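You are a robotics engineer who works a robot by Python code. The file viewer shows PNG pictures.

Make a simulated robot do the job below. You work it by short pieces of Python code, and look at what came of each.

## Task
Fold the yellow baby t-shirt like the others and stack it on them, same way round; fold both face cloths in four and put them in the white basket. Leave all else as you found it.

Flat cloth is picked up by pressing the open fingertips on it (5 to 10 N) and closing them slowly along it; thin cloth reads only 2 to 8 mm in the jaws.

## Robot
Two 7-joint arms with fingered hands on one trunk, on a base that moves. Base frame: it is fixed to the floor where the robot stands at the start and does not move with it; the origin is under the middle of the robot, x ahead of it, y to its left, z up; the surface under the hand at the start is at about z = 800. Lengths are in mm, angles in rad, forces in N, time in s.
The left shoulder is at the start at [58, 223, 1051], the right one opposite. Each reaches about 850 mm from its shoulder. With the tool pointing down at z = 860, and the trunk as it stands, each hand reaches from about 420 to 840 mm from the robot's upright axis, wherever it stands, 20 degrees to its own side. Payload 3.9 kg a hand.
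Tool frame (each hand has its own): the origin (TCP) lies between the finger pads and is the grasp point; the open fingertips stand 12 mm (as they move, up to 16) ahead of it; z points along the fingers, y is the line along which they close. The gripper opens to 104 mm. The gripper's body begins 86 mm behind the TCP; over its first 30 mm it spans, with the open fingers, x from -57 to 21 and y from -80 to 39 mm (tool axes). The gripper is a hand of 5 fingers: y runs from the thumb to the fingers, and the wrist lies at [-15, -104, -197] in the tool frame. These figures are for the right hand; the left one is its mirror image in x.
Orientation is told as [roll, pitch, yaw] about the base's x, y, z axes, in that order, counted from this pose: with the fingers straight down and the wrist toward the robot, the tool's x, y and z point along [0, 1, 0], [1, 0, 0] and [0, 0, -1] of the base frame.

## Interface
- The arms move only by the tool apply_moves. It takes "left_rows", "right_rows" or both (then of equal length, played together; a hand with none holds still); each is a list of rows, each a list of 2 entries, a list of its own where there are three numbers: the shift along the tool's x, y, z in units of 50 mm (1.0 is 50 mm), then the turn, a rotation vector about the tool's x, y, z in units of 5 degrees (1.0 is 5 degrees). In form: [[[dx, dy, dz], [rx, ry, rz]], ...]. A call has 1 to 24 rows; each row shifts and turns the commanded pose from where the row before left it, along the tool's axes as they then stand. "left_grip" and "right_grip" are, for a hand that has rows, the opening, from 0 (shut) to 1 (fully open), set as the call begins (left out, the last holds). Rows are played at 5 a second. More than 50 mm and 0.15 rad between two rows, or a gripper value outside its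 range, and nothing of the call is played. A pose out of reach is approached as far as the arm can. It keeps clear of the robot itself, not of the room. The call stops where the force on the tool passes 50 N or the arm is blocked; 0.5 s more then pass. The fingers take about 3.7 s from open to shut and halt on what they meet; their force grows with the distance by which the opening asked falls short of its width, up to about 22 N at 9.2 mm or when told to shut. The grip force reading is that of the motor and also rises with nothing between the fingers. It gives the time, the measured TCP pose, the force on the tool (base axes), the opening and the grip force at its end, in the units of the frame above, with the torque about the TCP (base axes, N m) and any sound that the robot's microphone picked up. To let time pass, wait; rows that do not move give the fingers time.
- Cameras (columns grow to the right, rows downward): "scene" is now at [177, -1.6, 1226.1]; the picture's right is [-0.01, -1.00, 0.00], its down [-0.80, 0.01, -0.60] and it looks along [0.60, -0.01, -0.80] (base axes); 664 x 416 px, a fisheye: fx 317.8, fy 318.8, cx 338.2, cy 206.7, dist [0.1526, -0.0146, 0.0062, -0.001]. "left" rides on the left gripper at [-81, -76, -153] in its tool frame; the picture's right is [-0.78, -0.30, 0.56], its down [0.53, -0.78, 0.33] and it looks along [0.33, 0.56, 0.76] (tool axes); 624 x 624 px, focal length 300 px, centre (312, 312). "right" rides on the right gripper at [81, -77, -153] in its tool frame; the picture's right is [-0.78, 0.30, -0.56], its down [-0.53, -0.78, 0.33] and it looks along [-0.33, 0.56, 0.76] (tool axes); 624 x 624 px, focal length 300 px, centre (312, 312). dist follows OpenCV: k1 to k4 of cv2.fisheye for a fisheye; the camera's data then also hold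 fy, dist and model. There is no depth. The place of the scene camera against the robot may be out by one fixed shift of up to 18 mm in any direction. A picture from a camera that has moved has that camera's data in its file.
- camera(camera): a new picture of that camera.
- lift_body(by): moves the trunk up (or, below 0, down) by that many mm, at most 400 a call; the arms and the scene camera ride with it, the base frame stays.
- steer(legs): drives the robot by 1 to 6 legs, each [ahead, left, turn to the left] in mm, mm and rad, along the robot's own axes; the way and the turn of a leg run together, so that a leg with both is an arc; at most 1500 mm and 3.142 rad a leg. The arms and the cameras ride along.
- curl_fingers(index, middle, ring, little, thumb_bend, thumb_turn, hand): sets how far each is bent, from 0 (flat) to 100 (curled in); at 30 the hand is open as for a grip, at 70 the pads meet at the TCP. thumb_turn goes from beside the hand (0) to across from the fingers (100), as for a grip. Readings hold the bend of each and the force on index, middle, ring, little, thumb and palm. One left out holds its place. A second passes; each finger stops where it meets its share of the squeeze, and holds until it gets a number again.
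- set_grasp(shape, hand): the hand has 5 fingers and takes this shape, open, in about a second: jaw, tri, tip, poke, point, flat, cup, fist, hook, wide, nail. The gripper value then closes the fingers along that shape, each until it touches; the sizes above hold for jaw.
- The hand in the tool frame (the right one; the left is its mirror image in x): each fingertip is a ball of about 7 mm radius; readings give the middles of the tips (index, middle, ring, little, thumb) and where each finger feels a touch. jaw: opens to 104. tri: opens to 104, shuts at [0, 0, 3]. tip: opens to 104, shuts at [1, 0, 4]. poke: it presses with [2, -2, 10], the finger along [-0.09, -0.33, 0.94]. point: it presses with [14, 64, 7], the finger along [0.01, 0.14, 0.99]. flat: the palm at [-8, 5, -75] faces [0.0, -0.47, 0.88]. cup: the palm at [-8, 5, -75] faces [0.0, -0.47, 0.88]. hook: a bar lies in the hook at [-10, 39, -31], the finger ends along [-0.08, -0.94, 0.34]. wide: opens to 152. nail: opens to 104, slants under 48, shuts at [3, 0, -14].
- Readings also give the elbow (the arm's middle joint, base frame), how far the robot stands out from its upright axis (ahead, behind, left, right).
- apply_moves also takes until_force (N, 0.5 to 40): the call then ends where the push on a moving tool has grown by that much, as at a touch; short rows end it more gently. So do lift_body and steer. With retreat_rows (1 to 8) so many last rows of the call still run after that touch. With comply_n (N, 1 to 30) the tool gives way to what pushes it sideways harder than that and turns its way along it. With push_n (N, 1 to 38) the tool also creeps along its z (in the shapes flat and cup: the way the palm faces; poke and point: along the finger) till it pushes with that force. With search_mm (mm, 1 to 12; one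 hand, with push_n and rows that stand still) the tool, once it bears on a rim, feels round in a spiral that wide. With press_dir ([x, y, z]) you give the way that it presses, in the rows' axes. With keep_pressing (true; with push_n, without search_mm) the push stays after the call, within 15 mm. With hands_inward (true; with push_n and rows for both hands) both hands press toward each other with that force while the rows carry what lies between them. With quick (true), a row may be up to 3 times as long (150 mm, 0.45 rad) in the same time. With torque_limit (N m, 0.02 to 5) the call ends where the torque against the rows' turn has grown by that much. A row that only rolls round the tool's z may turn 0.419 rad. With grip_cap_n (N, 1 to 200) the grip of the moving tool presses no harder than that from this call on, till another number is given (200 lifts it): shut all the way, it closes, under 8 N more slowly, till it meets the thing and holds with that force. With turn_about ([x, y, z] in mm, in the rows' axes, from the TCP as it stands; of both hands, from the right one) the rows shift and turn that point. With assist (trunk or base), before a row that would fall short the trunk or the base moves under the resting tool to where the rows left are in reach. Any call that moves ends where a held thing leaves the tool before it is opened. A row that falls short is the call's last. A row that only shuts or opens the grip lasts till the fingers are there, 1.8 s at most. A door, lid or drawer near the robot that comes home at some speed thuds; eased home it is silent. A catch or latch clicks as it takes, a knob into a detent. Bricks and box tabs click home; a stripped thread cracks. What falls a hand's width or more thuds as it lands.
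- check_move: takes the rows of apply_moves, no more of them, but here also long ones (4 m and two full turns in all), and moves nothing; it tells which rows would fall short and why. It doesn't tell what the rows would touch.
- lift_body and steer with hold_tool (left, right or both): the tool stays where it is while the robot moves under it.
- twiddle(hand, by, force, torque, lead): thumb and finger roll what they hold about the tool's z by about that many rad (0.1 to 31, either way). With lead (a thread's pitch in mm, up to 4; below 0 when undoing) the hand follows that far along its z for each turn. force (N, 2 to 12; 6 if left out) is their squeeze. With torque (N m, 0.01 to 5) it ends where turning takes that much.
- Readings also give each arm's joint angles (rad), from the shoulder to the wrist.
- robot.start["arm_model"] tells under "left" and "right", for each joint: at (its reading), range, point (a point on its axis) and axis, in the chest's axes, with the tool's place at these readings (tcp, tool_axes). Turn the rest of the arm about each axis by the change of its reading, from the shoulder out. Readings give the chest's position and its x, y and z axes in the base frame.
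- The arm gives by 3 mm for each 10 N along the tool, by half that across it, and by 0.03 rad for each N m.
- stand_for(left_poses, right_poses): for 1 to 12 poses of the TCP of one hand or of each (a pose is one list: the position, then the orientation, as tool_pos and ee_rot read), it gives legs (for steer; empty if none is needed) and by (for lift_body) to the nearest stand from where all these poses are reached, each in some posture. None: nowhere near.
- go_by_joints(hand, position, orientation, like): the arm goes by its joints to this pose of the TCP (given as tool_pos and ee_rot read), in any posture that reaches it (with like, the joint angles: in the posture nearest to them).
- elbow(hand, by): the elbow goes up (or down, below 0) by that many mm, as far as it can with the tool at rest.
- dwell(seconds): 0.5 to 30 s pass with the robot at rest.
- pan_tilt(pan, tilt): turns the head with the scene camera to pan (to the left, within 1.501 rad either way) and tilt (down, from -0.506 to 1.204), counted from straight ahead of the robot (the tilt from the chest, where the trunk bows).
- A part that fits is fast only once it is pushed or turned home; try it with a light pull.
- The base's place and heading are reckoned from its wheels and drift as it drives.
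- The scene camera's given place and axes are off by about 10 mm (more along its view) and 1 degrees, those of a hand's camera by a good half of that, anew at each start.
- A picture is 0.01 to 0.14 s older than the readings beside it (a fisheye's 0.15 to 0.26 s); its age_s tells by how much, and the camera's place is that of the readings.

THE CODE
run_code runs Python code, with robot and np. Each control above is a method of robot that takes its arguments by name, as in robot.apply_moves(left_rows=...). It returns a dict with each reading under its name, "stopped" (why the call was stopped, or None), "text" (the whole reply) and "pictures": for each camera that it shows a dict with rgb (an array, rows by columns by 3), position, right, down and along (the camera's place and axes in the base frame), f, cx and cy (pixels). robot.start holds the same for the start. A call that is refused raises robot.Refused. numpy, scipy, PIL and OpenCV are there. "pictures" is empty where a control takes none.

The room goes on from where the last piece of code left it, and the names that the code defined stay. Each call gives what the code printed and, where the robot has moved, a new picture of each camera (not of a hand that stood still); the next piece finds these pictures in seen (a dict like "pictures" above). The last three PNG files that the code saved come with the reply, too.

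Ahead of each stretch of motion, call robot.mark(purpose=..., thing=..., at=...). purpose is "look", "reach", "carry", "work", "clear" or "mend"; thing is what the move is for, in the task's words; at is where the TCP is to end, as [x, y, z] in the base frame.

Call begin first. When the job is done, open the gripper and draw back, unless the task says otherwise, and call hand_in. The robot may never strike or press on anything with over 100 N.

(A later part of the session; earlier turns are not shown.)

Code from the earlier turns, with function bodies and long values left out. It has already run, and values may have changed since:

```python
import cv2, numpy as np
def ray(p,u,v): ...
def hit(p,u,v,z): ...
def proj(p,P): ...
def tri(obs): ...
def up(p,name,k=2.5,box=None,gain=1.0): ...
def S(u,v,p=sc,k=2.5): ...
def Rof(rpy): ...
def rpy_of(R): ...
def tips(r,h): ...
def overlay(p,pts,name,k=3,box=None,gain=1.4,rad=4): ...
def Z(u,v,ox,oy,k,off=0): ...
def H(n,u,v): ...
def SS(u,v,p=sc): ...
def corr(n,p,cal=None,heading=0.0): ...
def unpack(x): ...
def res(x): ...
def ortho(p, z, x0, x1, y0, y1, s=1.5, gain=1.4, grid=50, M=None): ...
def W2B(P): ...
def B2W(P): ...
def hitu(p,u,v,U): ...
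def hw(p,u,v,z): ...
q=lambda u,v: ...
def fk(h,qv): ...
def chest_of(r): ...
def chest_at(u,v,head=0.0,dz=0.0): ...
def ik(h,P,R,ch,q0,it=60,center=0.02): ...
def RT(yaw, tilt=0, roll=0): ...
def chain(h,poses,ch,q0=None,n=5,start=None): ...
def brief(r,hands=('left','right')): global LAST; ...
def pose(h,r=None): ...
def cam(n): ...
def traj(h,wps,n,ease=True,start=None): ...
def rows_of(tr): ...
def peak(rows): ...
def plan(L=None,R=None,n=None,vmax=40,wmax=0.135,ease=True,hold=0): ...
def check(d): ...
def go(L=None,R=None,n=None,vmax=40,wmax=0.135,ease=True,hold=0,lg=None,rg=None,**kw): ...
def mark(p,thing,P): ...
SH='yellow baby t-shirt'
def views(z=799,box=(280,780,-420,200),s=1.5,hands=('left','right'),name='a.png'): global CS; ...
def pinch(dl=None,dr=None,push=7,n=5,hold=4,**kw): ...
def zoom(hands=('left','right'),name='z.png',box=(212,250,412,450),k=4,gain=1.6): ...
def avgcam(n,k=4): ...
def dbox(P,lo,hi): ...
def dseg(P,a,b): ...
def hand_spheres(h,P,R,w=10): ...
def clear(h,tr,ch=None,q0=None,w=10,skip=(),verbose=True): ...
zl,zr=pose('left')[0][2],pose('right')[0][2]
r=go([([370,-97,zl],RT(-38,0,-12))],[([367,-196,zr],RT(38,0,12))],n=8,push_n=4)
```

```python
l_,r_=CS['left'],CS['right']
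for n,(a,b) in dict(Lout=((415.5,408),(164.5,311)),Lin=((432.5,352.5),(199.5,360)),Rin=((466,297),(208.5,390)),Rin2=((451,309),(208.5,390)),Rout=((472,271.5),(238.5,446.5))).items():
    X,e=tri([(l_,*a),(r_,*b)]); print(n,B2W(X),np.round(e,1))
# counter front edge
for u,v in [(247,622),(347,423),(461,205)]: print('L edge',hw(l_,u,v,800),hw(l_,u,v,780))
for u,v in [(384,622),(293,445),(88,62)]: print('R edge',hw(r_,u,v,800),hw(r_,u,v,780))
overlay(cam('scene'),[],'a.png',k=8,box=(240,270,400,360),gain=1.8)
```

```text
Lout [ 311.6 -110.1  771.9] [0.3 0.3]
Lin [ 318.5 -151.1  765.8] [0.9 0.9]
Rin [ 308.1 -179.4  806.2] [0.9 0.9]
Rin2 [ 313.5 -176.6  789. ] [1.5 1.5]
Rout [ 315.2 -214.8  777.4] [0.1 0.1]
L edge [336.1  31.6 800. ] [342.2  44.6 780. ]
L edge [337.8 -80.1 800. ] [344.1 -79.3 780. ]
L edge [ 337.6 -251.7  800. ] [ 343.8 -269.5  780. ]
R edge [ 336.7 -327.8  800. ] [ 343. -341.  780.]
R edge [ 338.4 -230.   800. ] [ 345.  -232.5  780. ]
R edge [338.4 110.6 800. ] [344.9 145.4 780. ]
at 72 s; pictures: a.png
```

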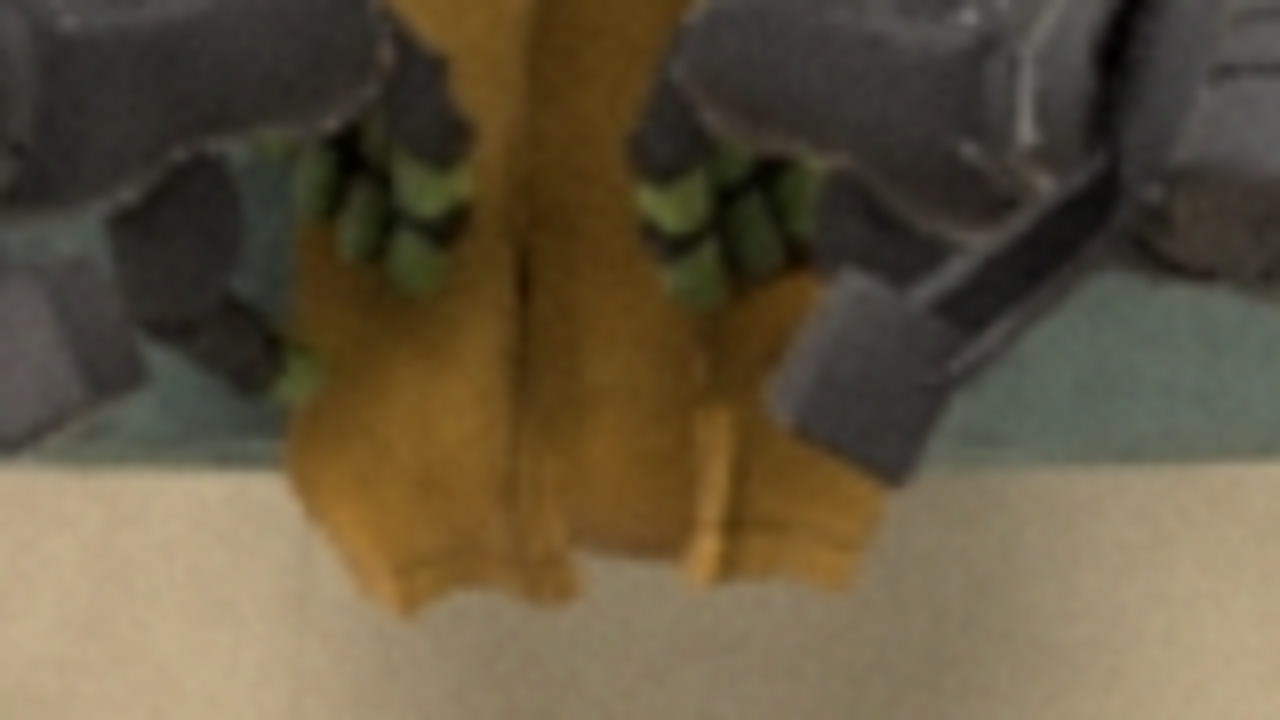

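```python
def at(pt,R,off): # TCP (counter frame) that puts tool point off at pt
    return np.array(pt,float)-B2W(R@np.array(off,float))
RL,RR=RT(0,72,-35),RT(0,72,35)
th=[0,-45.5,2.5]
Lw=[([362,-97,846],RT(-34,8,-14)),([295,-108,850],RT(-15,42,-26)),(at([278,-114,750],RL,th),RL),(at([300,-114,741],RL,th),RL)]
Rw=[([360,-198,846],RT(34,8,14)),([295,-204,850],RT(15,42,26)),(at([278,-204,750],RR,th),RR),(at([300,-204,741],RR,th),RR)]
print(Lw[-1][0],Rw[-1][0])
d=plan(Lw,Rw,vmax=30); check(d)
clear('left',traj('left',Lw,14),w=76); clear('right',traj('right',Rw,14),w=76)
```

```text
[ 312.1 -112.6  784.9] [ 312.1 -205.4  784.9]
check: 13 rows [[18.75, 0.13], [18.74, 0.13]] every row is in reach
left fingertips at the last pose, as now bent (base frame): [[334.0, -56.0, 801.0], [340.0, -40.0, 798.0], [343.0, -24.0, 797.0], [339.0, -4.0, 798.0], [324.0, -52.0, 765.0]]
right fingertips at the last pose, as now bent (base frame): [[350.0, -133.0, 801.0], [362.0, -144.0, 798.0], [370.0, -158.0, 796.0], [374.0, -177.0, 799.0], [342.0, -140.0, 765.0]]
left ik (np.float64(0.0), 14) margin (np.float64(0.23), 'j4', 5) {'counter': (31, 'thb2', 0)} elbow end [-109.   33.  912.]
right ik (np.float64(0.0), 14) margin (np.float64(0.24), 'j2', 13) {'counter': (32, 'thb2', 0)} elbow end [-106. -363.  914.]
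at 72 s; pictures: scene
```

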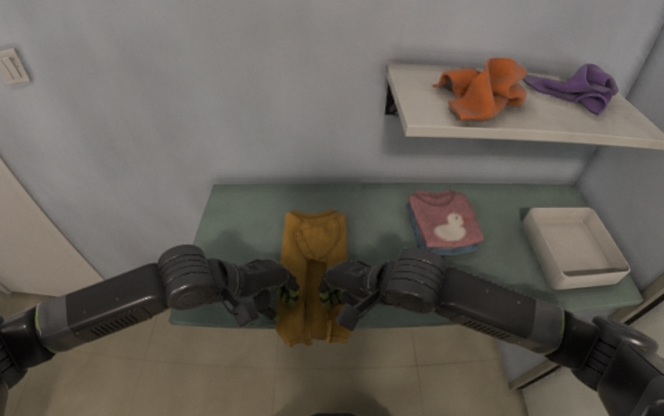

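```python
mark('reach',SH,Rw[-1][0])
r=go(Lw,Rw,vmax=30,lg=76,rg=76,hold=2)
print(B2W(tips(r,'left')),B2W(tips(r,'right')))
CS={n:cam(n) for n in ('scene','left','right')}
zoom(box=(112,150,512,550),k=2.4)
```

```text
t 76.2 stopped: None {}
  left W [ 310.6 -113.   784.1] z [0.78, -0.57, -0.25] y [0.31, 0.0, 0.95] F [ 0.2  0.2 -0.7] w 78.1 gf 0.0 ff [0.0, 0.1, 0.0, 0.0, 0.1, 0.0] elb [-103.   72.  912.] q [-0.452, 0.134, -0.22, 1.492, -0.278, 0.976, 0.469]
  right W [ 312.1 -205.5  783.6] z [0.78, 0.58, -0.26] y [0.31, 0.0, 0.95] F [-0.7 -0.2  0.2] w 76.8 gf 0.0 ff [0.0, 0.1, 0.0, 0.0, 0.1, 0.0] elb [-102. -397.  909.] q [-0.442, -0.038, -0.216, 1.456, -0.45, 0.96, 0.469]
[[ 324.2 -120.5  826.7]
 [ 333.8 -106.   823.7]
 [ 339.6  -90.5  822.2]
 [ 338.1  -69.8  824.3]
 [ 298.3 -114.9  739.2]] [[ 326.8 -198.1  826. ]
 [ 335.2 -211.8  823.1]
 [ 341.  -228.2  821.6]
 [ 339.7 -247.4  821.7]
 [ 300.2 -203.5  739. ]]
at 76 s; pictures: scene, right, left, z.png
```

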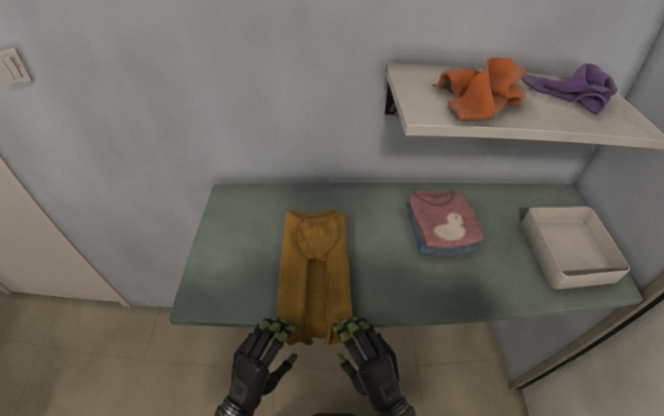

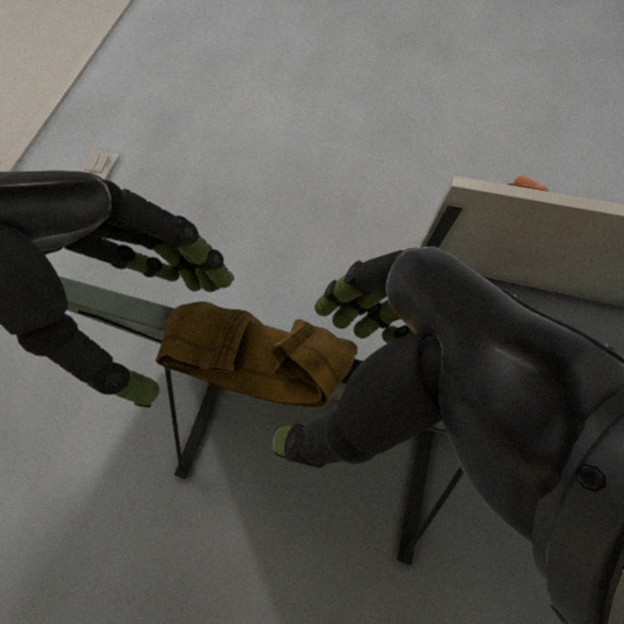

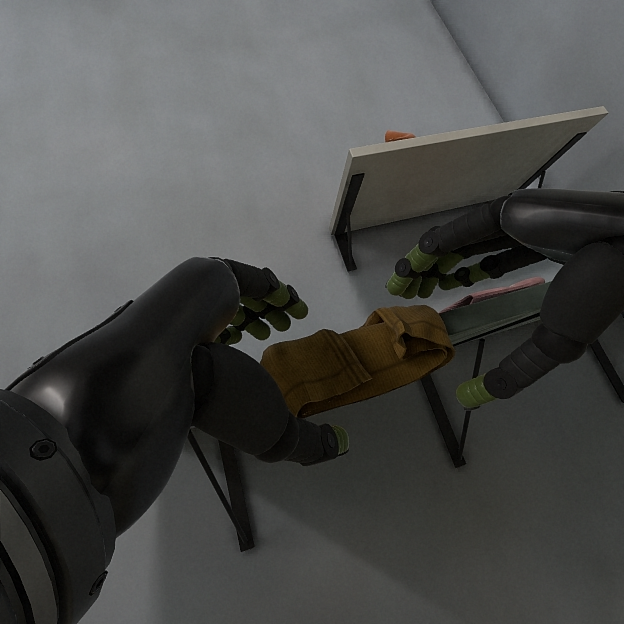

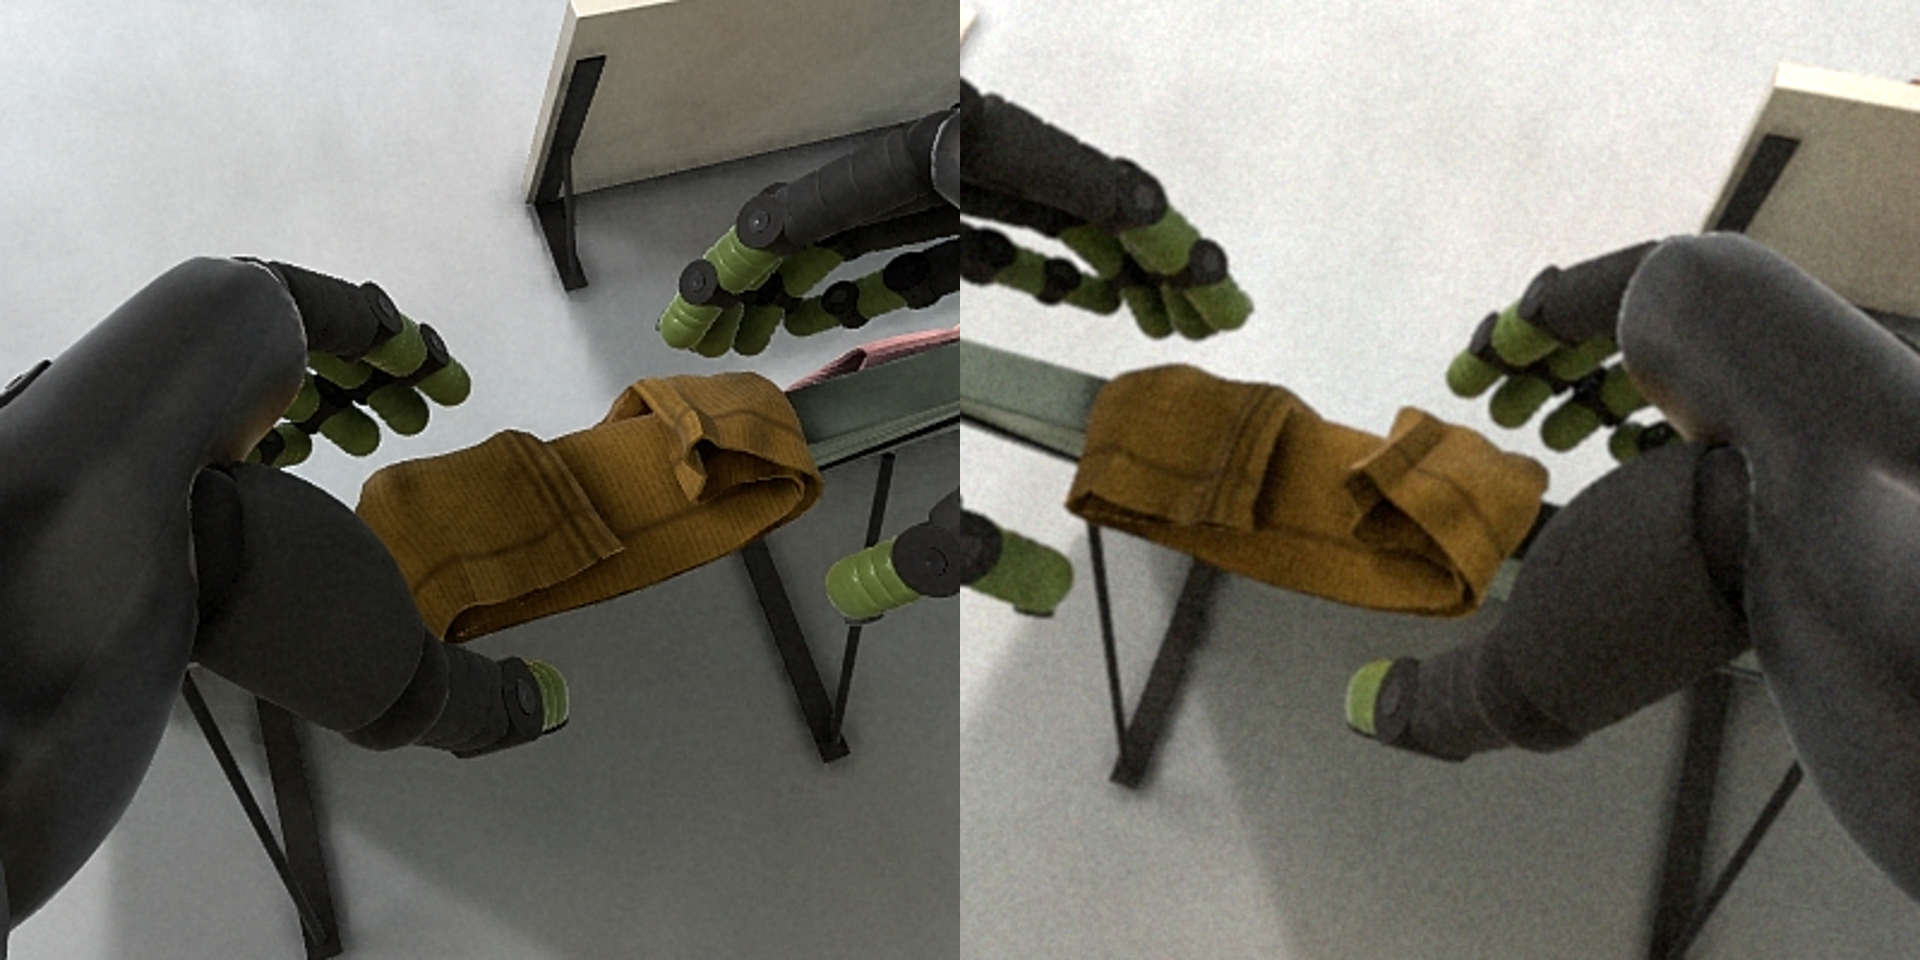

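```python
th=[0,-46.5,2.5]
def scoop(R,v): return [(at([u,v,z],R,th),R) for u,z in [(325,742),(341,748),(339,760),(325,773),(315,786)]]
mark('reach',SH,scoop(RR,-203)[-1][0])
r=go(scoop(RL,-115),scoop(RR,-203),n=10)
print(B2W(tips(r,'left'))[4],B2W(tips(r,'right'))[4])
zoom(box=(112,150,512,550),k=2.4)
```

```text
t 78.6 stopped: None {}
  left W [ 328.  -113.2  830.9] z [0.78, -0.57, -0.26] y [0.31, -0.0, 0.95] F [ 0.4 -0.1 -0.8] w 78.1 gf 0.1 ff [0.0, 0.0, 0.1, 0.0, 0.0, 0.1] elb [-102.  104.  918.] q [-0.457, 0.239, -0.304, 1.688, -0.141, 0.796, 0.401]
  right W [ 327.4 -204.6  831.3] z [0.78, 0.58, -0.25] y [0.31, 0.0, 0.95] F [-0.8 -0.   0.1] w 76.8 gf 0.0 ff [0.0, 0.0, 0.0, 0.0, 0.0, 0.0] elb [-101. -436.  909.] q [-0.438, 0.087, -0.354, 1.648, -0.267, 0.77, 0.374]
[ 315.8 -114.8  785.9] [ 315.9 -202.6  786.6]
at 79 s; pictures: scene, right, left, z.png
```

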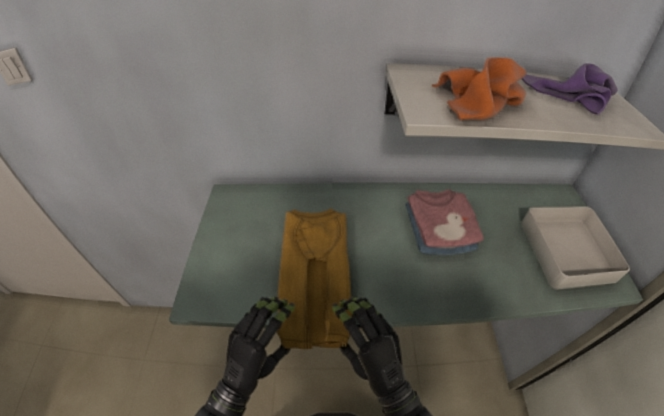

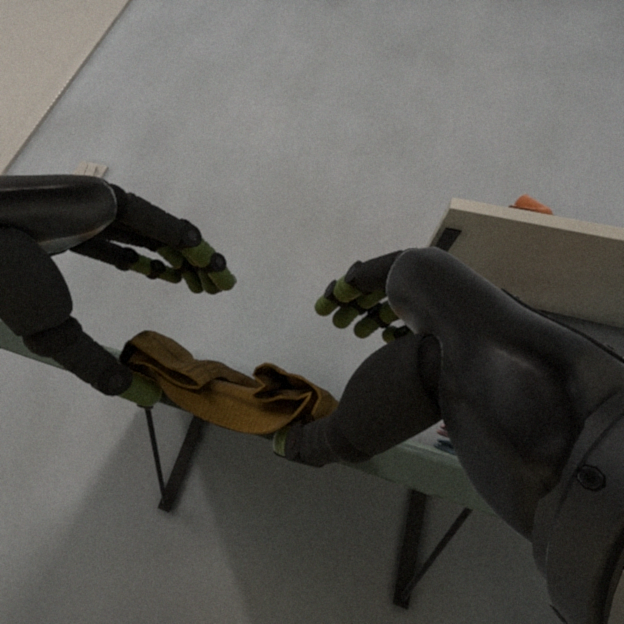

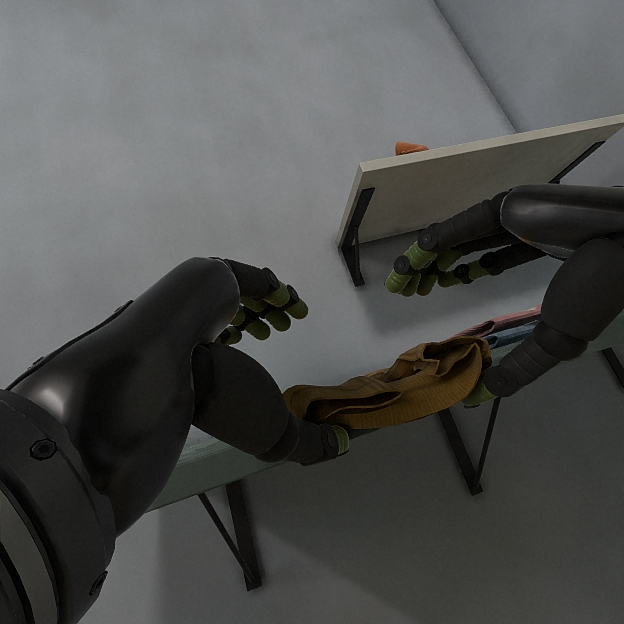

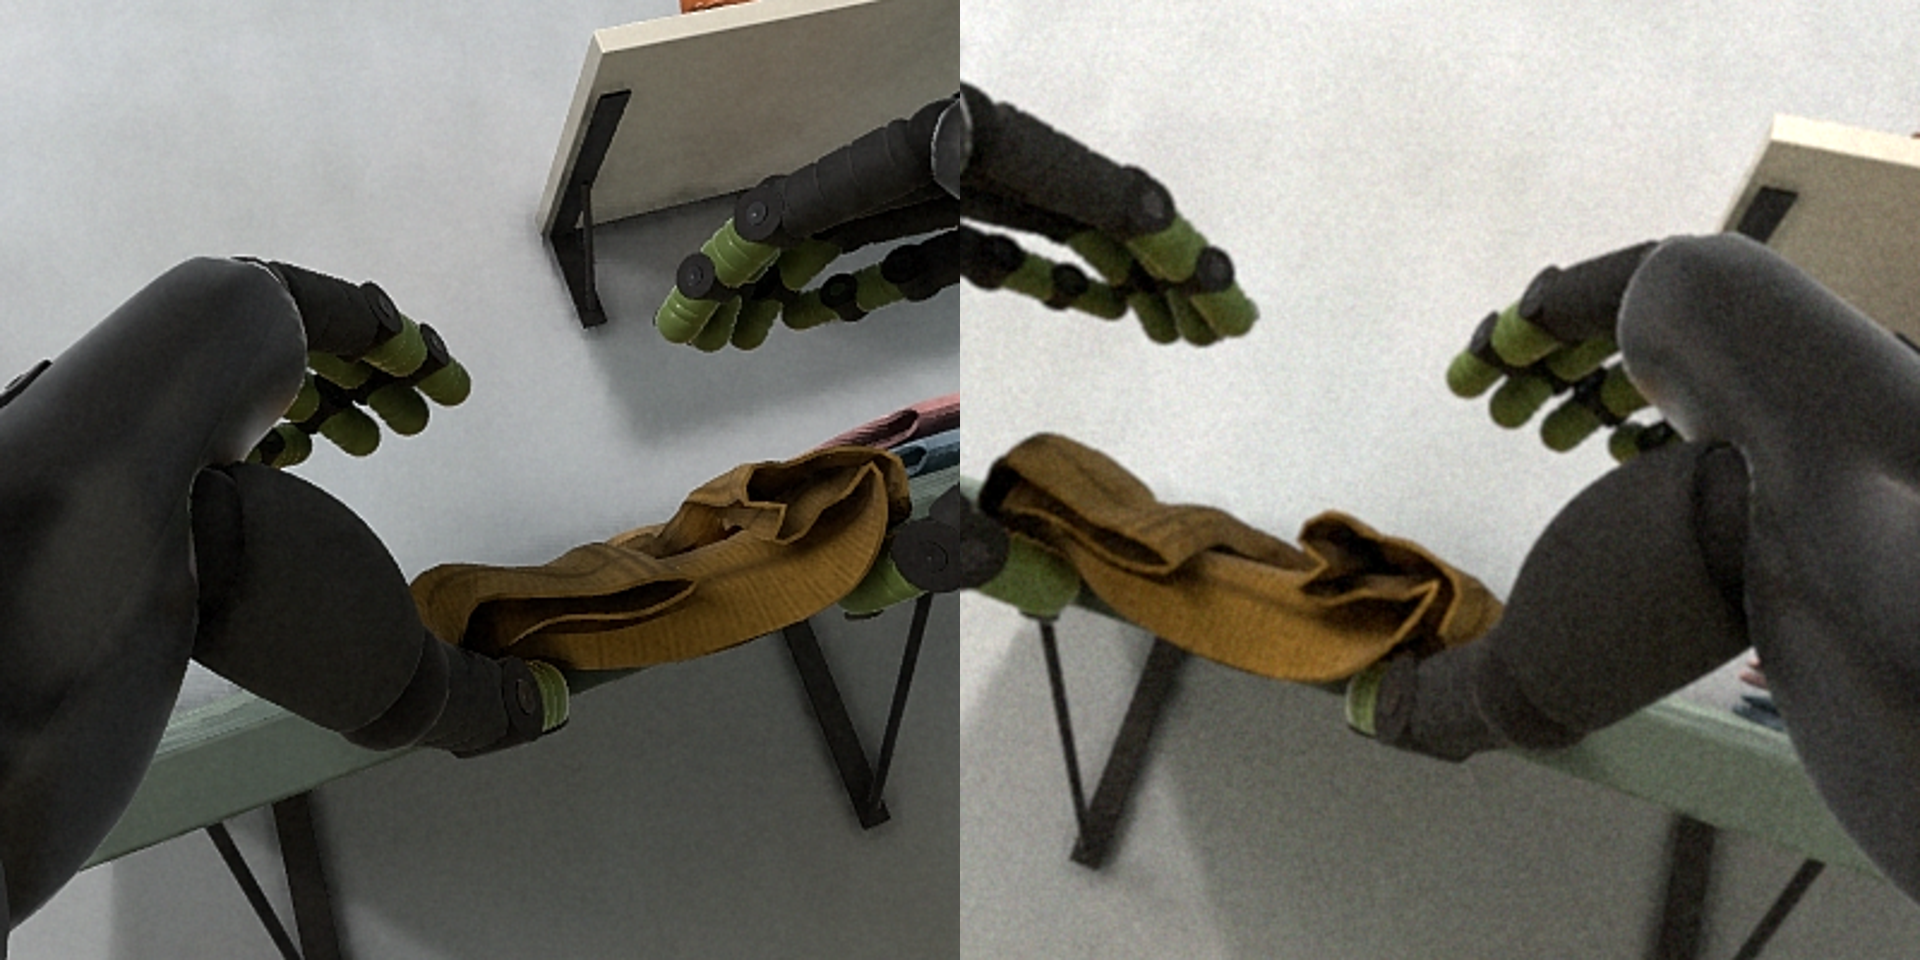

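```python
mark('work',SH,[316,-204,797])
rows=[[[0,-36/14/50,0],[0,0,0]]]*14+[[[0,0,0],[0,0,0]]]*3
r=brief(robot.apply_moves(left_rows=rows,right_rows=rows,left_grip=0,right_grip=0))
print(r['left_fingertips'],r['right_fingertips'])
zoom(box=(112,150,512,550),k=2.4)
```

```text
t 82.4 stopped: None {}
  left W [ 315.8 -113.7  799.2] z [0.78, -0.57, -0.25] y [0.3, -0.0, 0.95] F [-3.8 -0.1  6.7] w 0.0 gf 21.6 ff [0.1, 0.0, 0.0, 0.0, 0.0, 0.0] elb [-97.  96. 914.] q [-0.438, 0.215, -0.309, 1.546, -0.143, 0.92, 0.37]
  right W [ 315.6 -204.7  797. ] z [0.78, 0.58, -0.25] y [0.3, 0.0, 0.95] F [-0.8  0.2  0.7] w 0.0 gf 22.6 ff [0.1, 0.0, 0.0, 0.0, 0.0, 0.0] elb [ -95. -430.  906.] q [-0.419, 0.068, -0.347, 1.503, -0.257, 0.888, 0.344]
[[-7.1, 4.3, 4.6], [13.4, 1.5, 4.7], [27.6, 10.0, 1.2], [43.5, 0.7, -12.0], [-1.4, -11.5, 3.9]] [[7.1, 2.5, 4.2], [-13.4, 2.3, 4.7], [-26.6, -0.2, 0.4], [-43.1, 39.8, -12.5], [-1.0, -12.5, 3.5]]
at 83 s; pictures: scene, right, left, z.png
```

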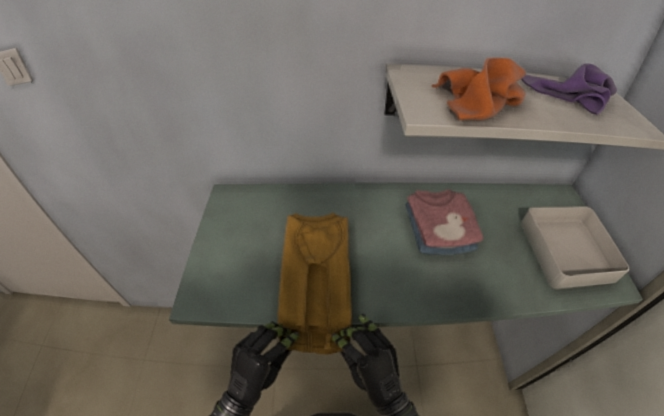

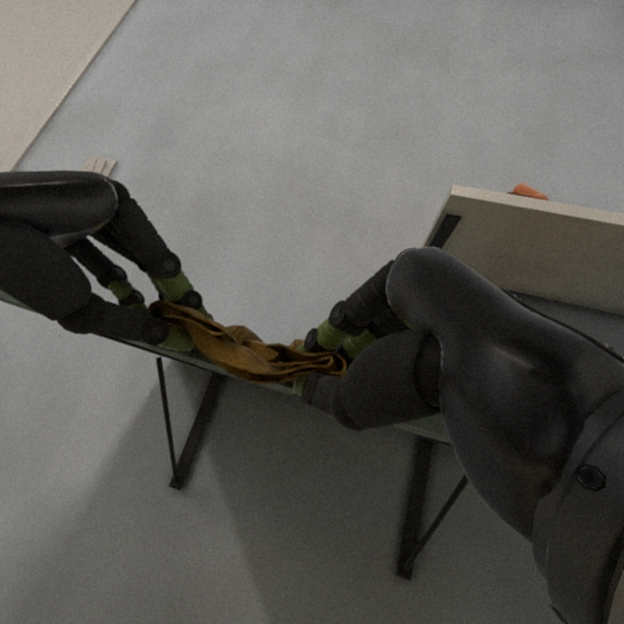

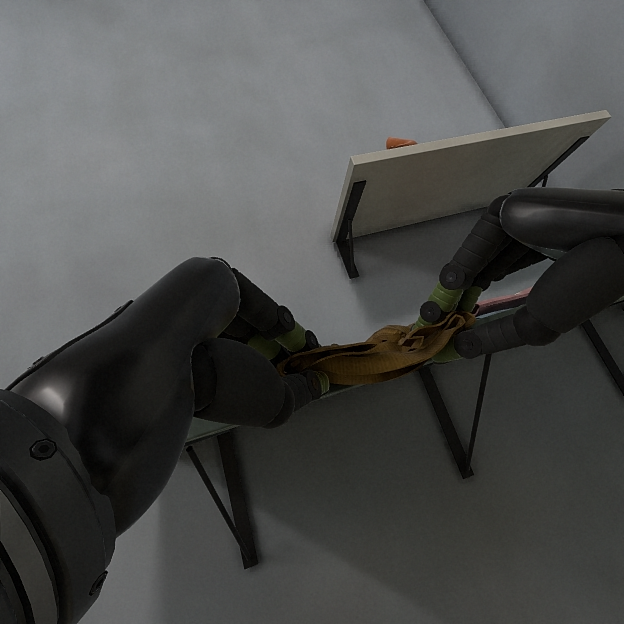

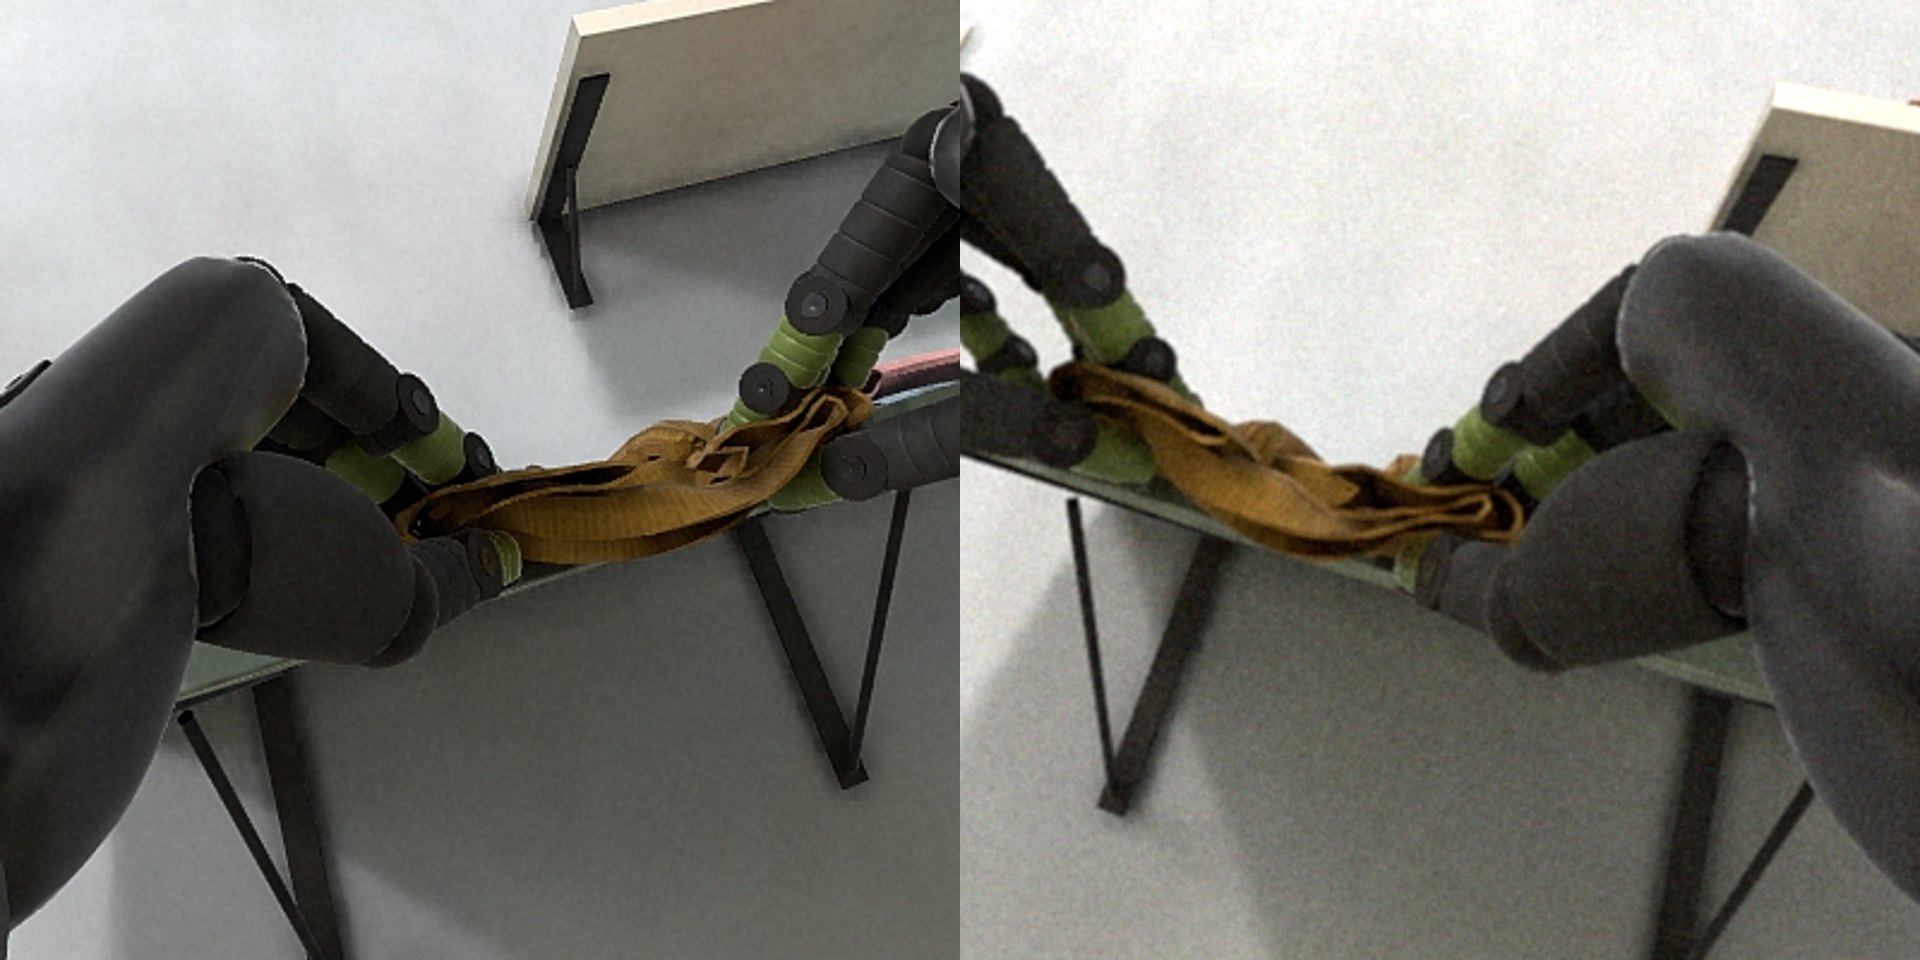

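```python
def pair(pts,vc,half,roll):
    L=[([u,vc+h,z],RT(0,t,-ro)) for (u,z,t),h,ro in zip(pts,half,roll)]
    R=[([u,vc-h,z],RT(0,t,ro)) for (u,z,t),h,ro in zip(pts,half,roll)]
    return L,R
pts=[(316,855,66),(345,922,52),(400,955,32),(450,960,15)]
Lw,Rw=pair(pts,-153,[48,50,51,51],[35,33,30,28])
check(plan(Lw,Rw,vmax=24)); clear('left',traj('left',Lw,14)); clear('right',traj('right',Rw,14))
```

```text
check: 18 rows [[23.62, 0.07], [23.74, 0.07]] every row is in reach
left fingertips at the last pose, as now bent (base frame): [[471.0, -18.0, 955.0], [467.0, 0.0, 945.0], [472.0, 15.0, 944.0], [459.0, 33.0, 946.0], [455.0, -15.0, 949.0]]
right fingertips at the last pose, as now bent (base frame): [[484.0, -104.0, 960.0], [488.0, -120.0, 950.0], [490.0, -135.0, 947.0], [532.0, -147.0, 960.0], [471.0, -113.0, 952.0]]
left ik (np.float64(0.0), 14) margin (np.float64(0.11), 'j4', 9) {'counter': (42, 'thb2', 0)} elbow end [108. 149. 917.]
right ik (np.float64(0.0), 14) margin (np.float64(0.18), 'j4', 9) {'counter': (41, 'pip', 0)} elbow end [ 106. -419.  894.]
at 86 s; pictures: scene
```

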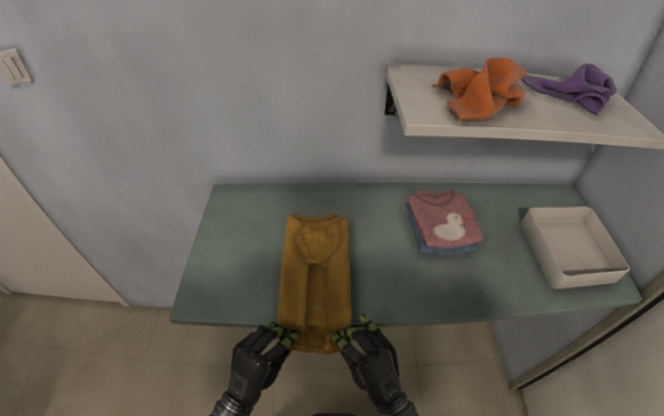

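```python
mark('work',SH,Rw[-1][0])
r=go(Lw,Rw,vmax=24)
views(box=(280,780,-420,200)); zoom(box=(112,100,612,600),k=1.8)
```

```text
t 90.4 stopped: None {}
  left W [ 454.7 -101.3  954.5] z [0.22, -0.47, -0.85] y [0.97, 0.0, 0.25] F [ 0.  -2.  -0.7] w 0.0 gf 22.0 ff [0.0, 0.0, 0.1, 0.1, 0.0, 0.1] elb [111. 145. 914.] q [0.229, 0.375, -0.339, 2.246, 0.382, -1.258, 0.728]
  right W [ 452.  -203.8  958.4] z [0.23, 0.47, -0.85] y [0.97, -0.0, 0.26] F [-0.4  1.7  0. ] w 0.0 gf 21.7 ff [0.0, 0.0, 0.0, 0.0, 0.0, 0.1] elb [ 137. -478.  908.] q [0.318, 0.227, -0.562, 2.203, 0.145, -1.319, 0.845]
at 91 s; pictures: scene, right, left, a.png, z.png
```

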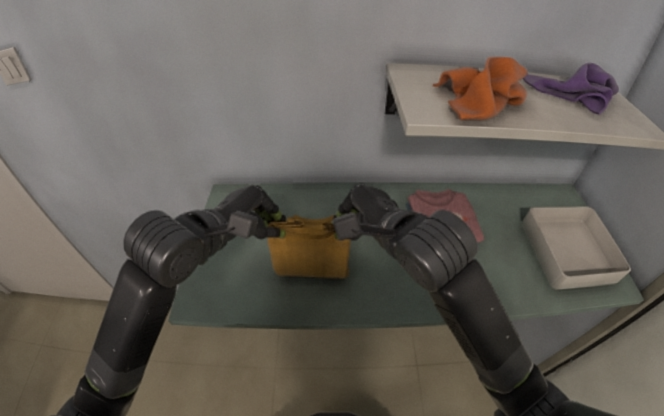

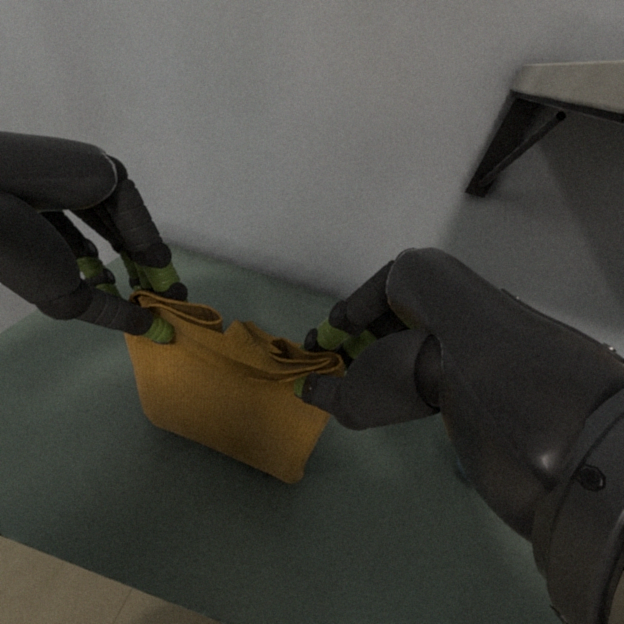

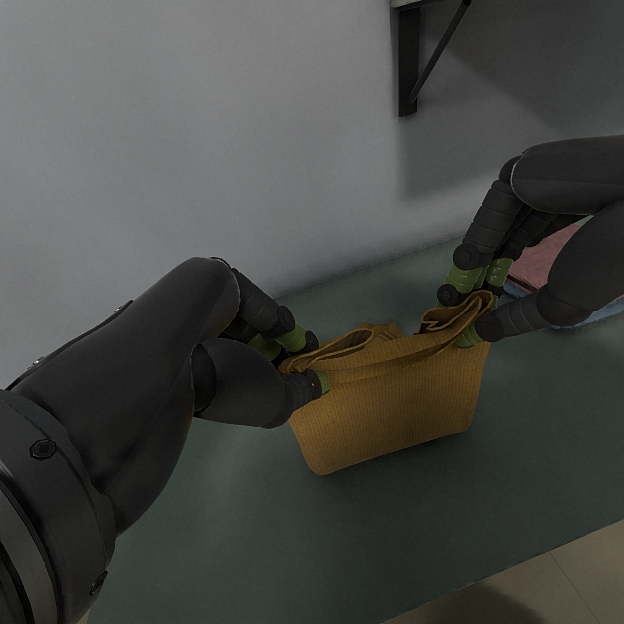

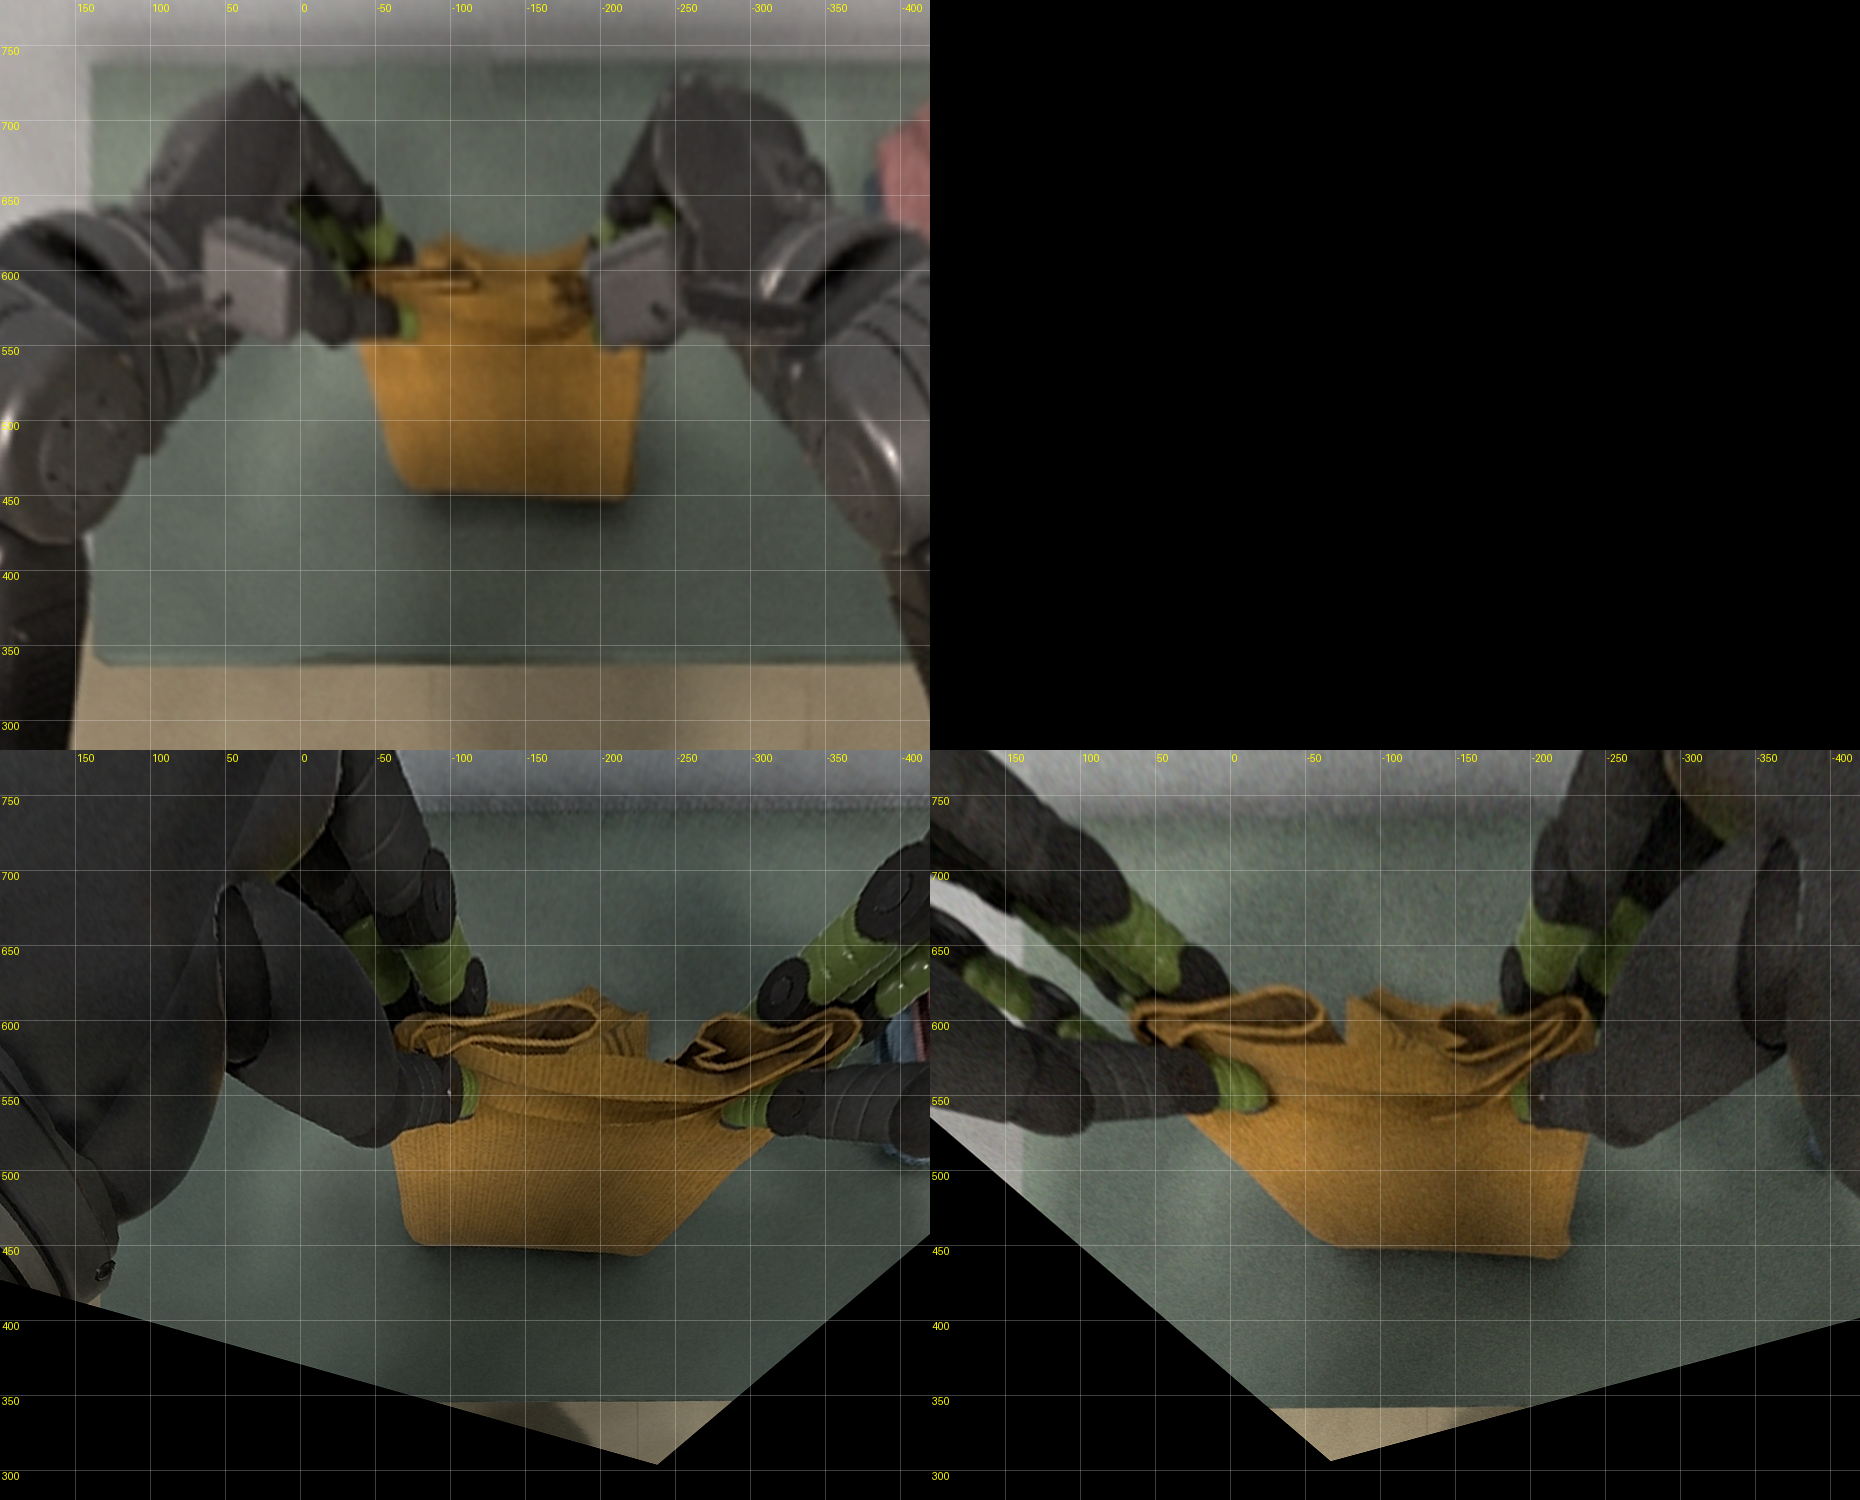

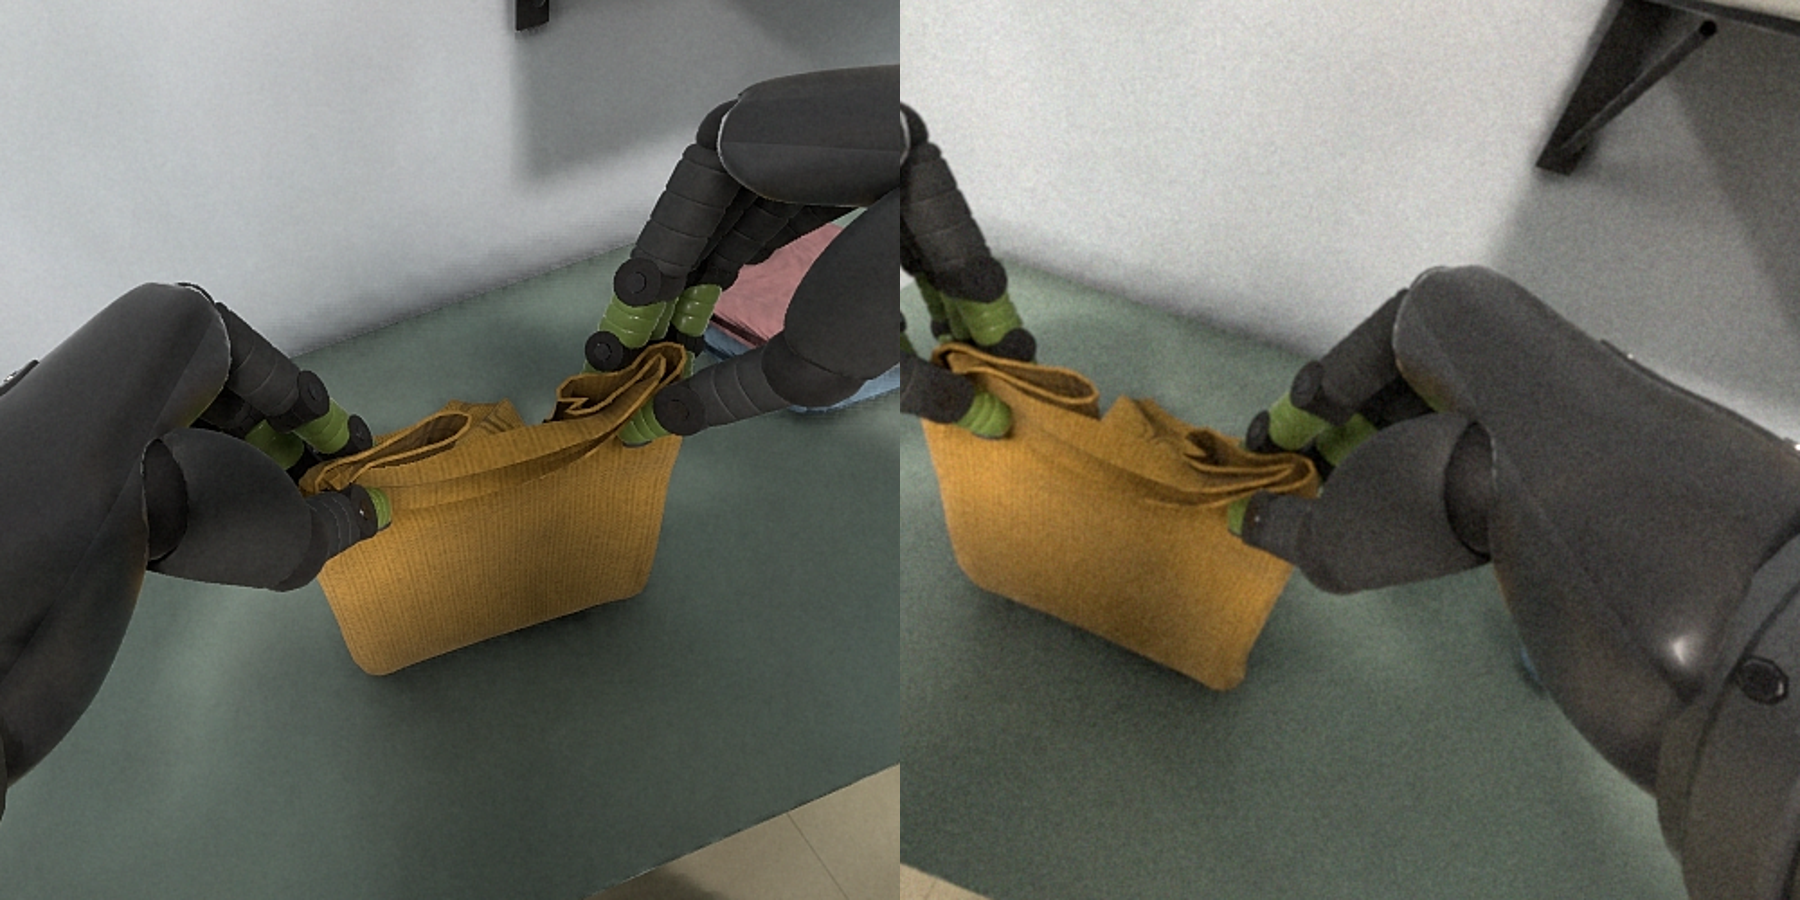

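```python
pts=[(508,934,6),(558,886,-4),(586,843,-16)]
Lw,Rw=pair(pts,-151,[50,50,50],[27,26,25])
clear('left',traj('left',Lw,10)); clear('right',traj('right',Rw,10))
mark('work',SH,Rw[-1][0])
r=go(Lw,Rw,vmax=24)
views(box=(280,780,-420,200)); zoom(box=(112,100,612,600),k=1.8)
```

```text
left ik (np.float64(0.0), 10) margin (np.float64(0.27), 'j4', 0) {'counter': (54, 'pip', 10)} elbow end [250.  86. 976.]
right ik (np.float64(0.0), 10) margin (np.float64(0.32), 'j4', 0) {'shelf': (-6, 'wrist', 7), 'strut': (28, 'wrist', 10), 'brk': (-2, 'wrist', 9), 'counter': (54, 'pip', 10)} elbow end [ 261. -419.  982.]
t 94.4 stopped: None {}
  left W [584.5 -99.9 843.3] z [-0.25, -0.43, -0.87] y [0.96, -0.0, -0.27] F [-0.3 -1.5 -0.2] w 0.0 gf 22.5 ff [0.1, 0.0, 0.0, 0.0, 0.0, 0.1] elb [249.  94. 977.] q [0.721, 0.22, -0.45, 1.265, 0.653, -1.335, 0.564]
  right W [ 584.6 -200.9  843.1] z [-0.25, 0.43, -0.87] y [0.96, 0.0, -0.28] F [-0.2  1.8  0.1] w 0.0 gf 22.1 ff [0.1, 0.0, 0.0, 0.0, 0.0, 0.1] elb [ 270. -447.  993.] q [0.813, 0.138, -0.667, 1.185, 0.656, -1.25, 0.745]
at 95 s; pictures: scene, right, left, a.png, z.png
```

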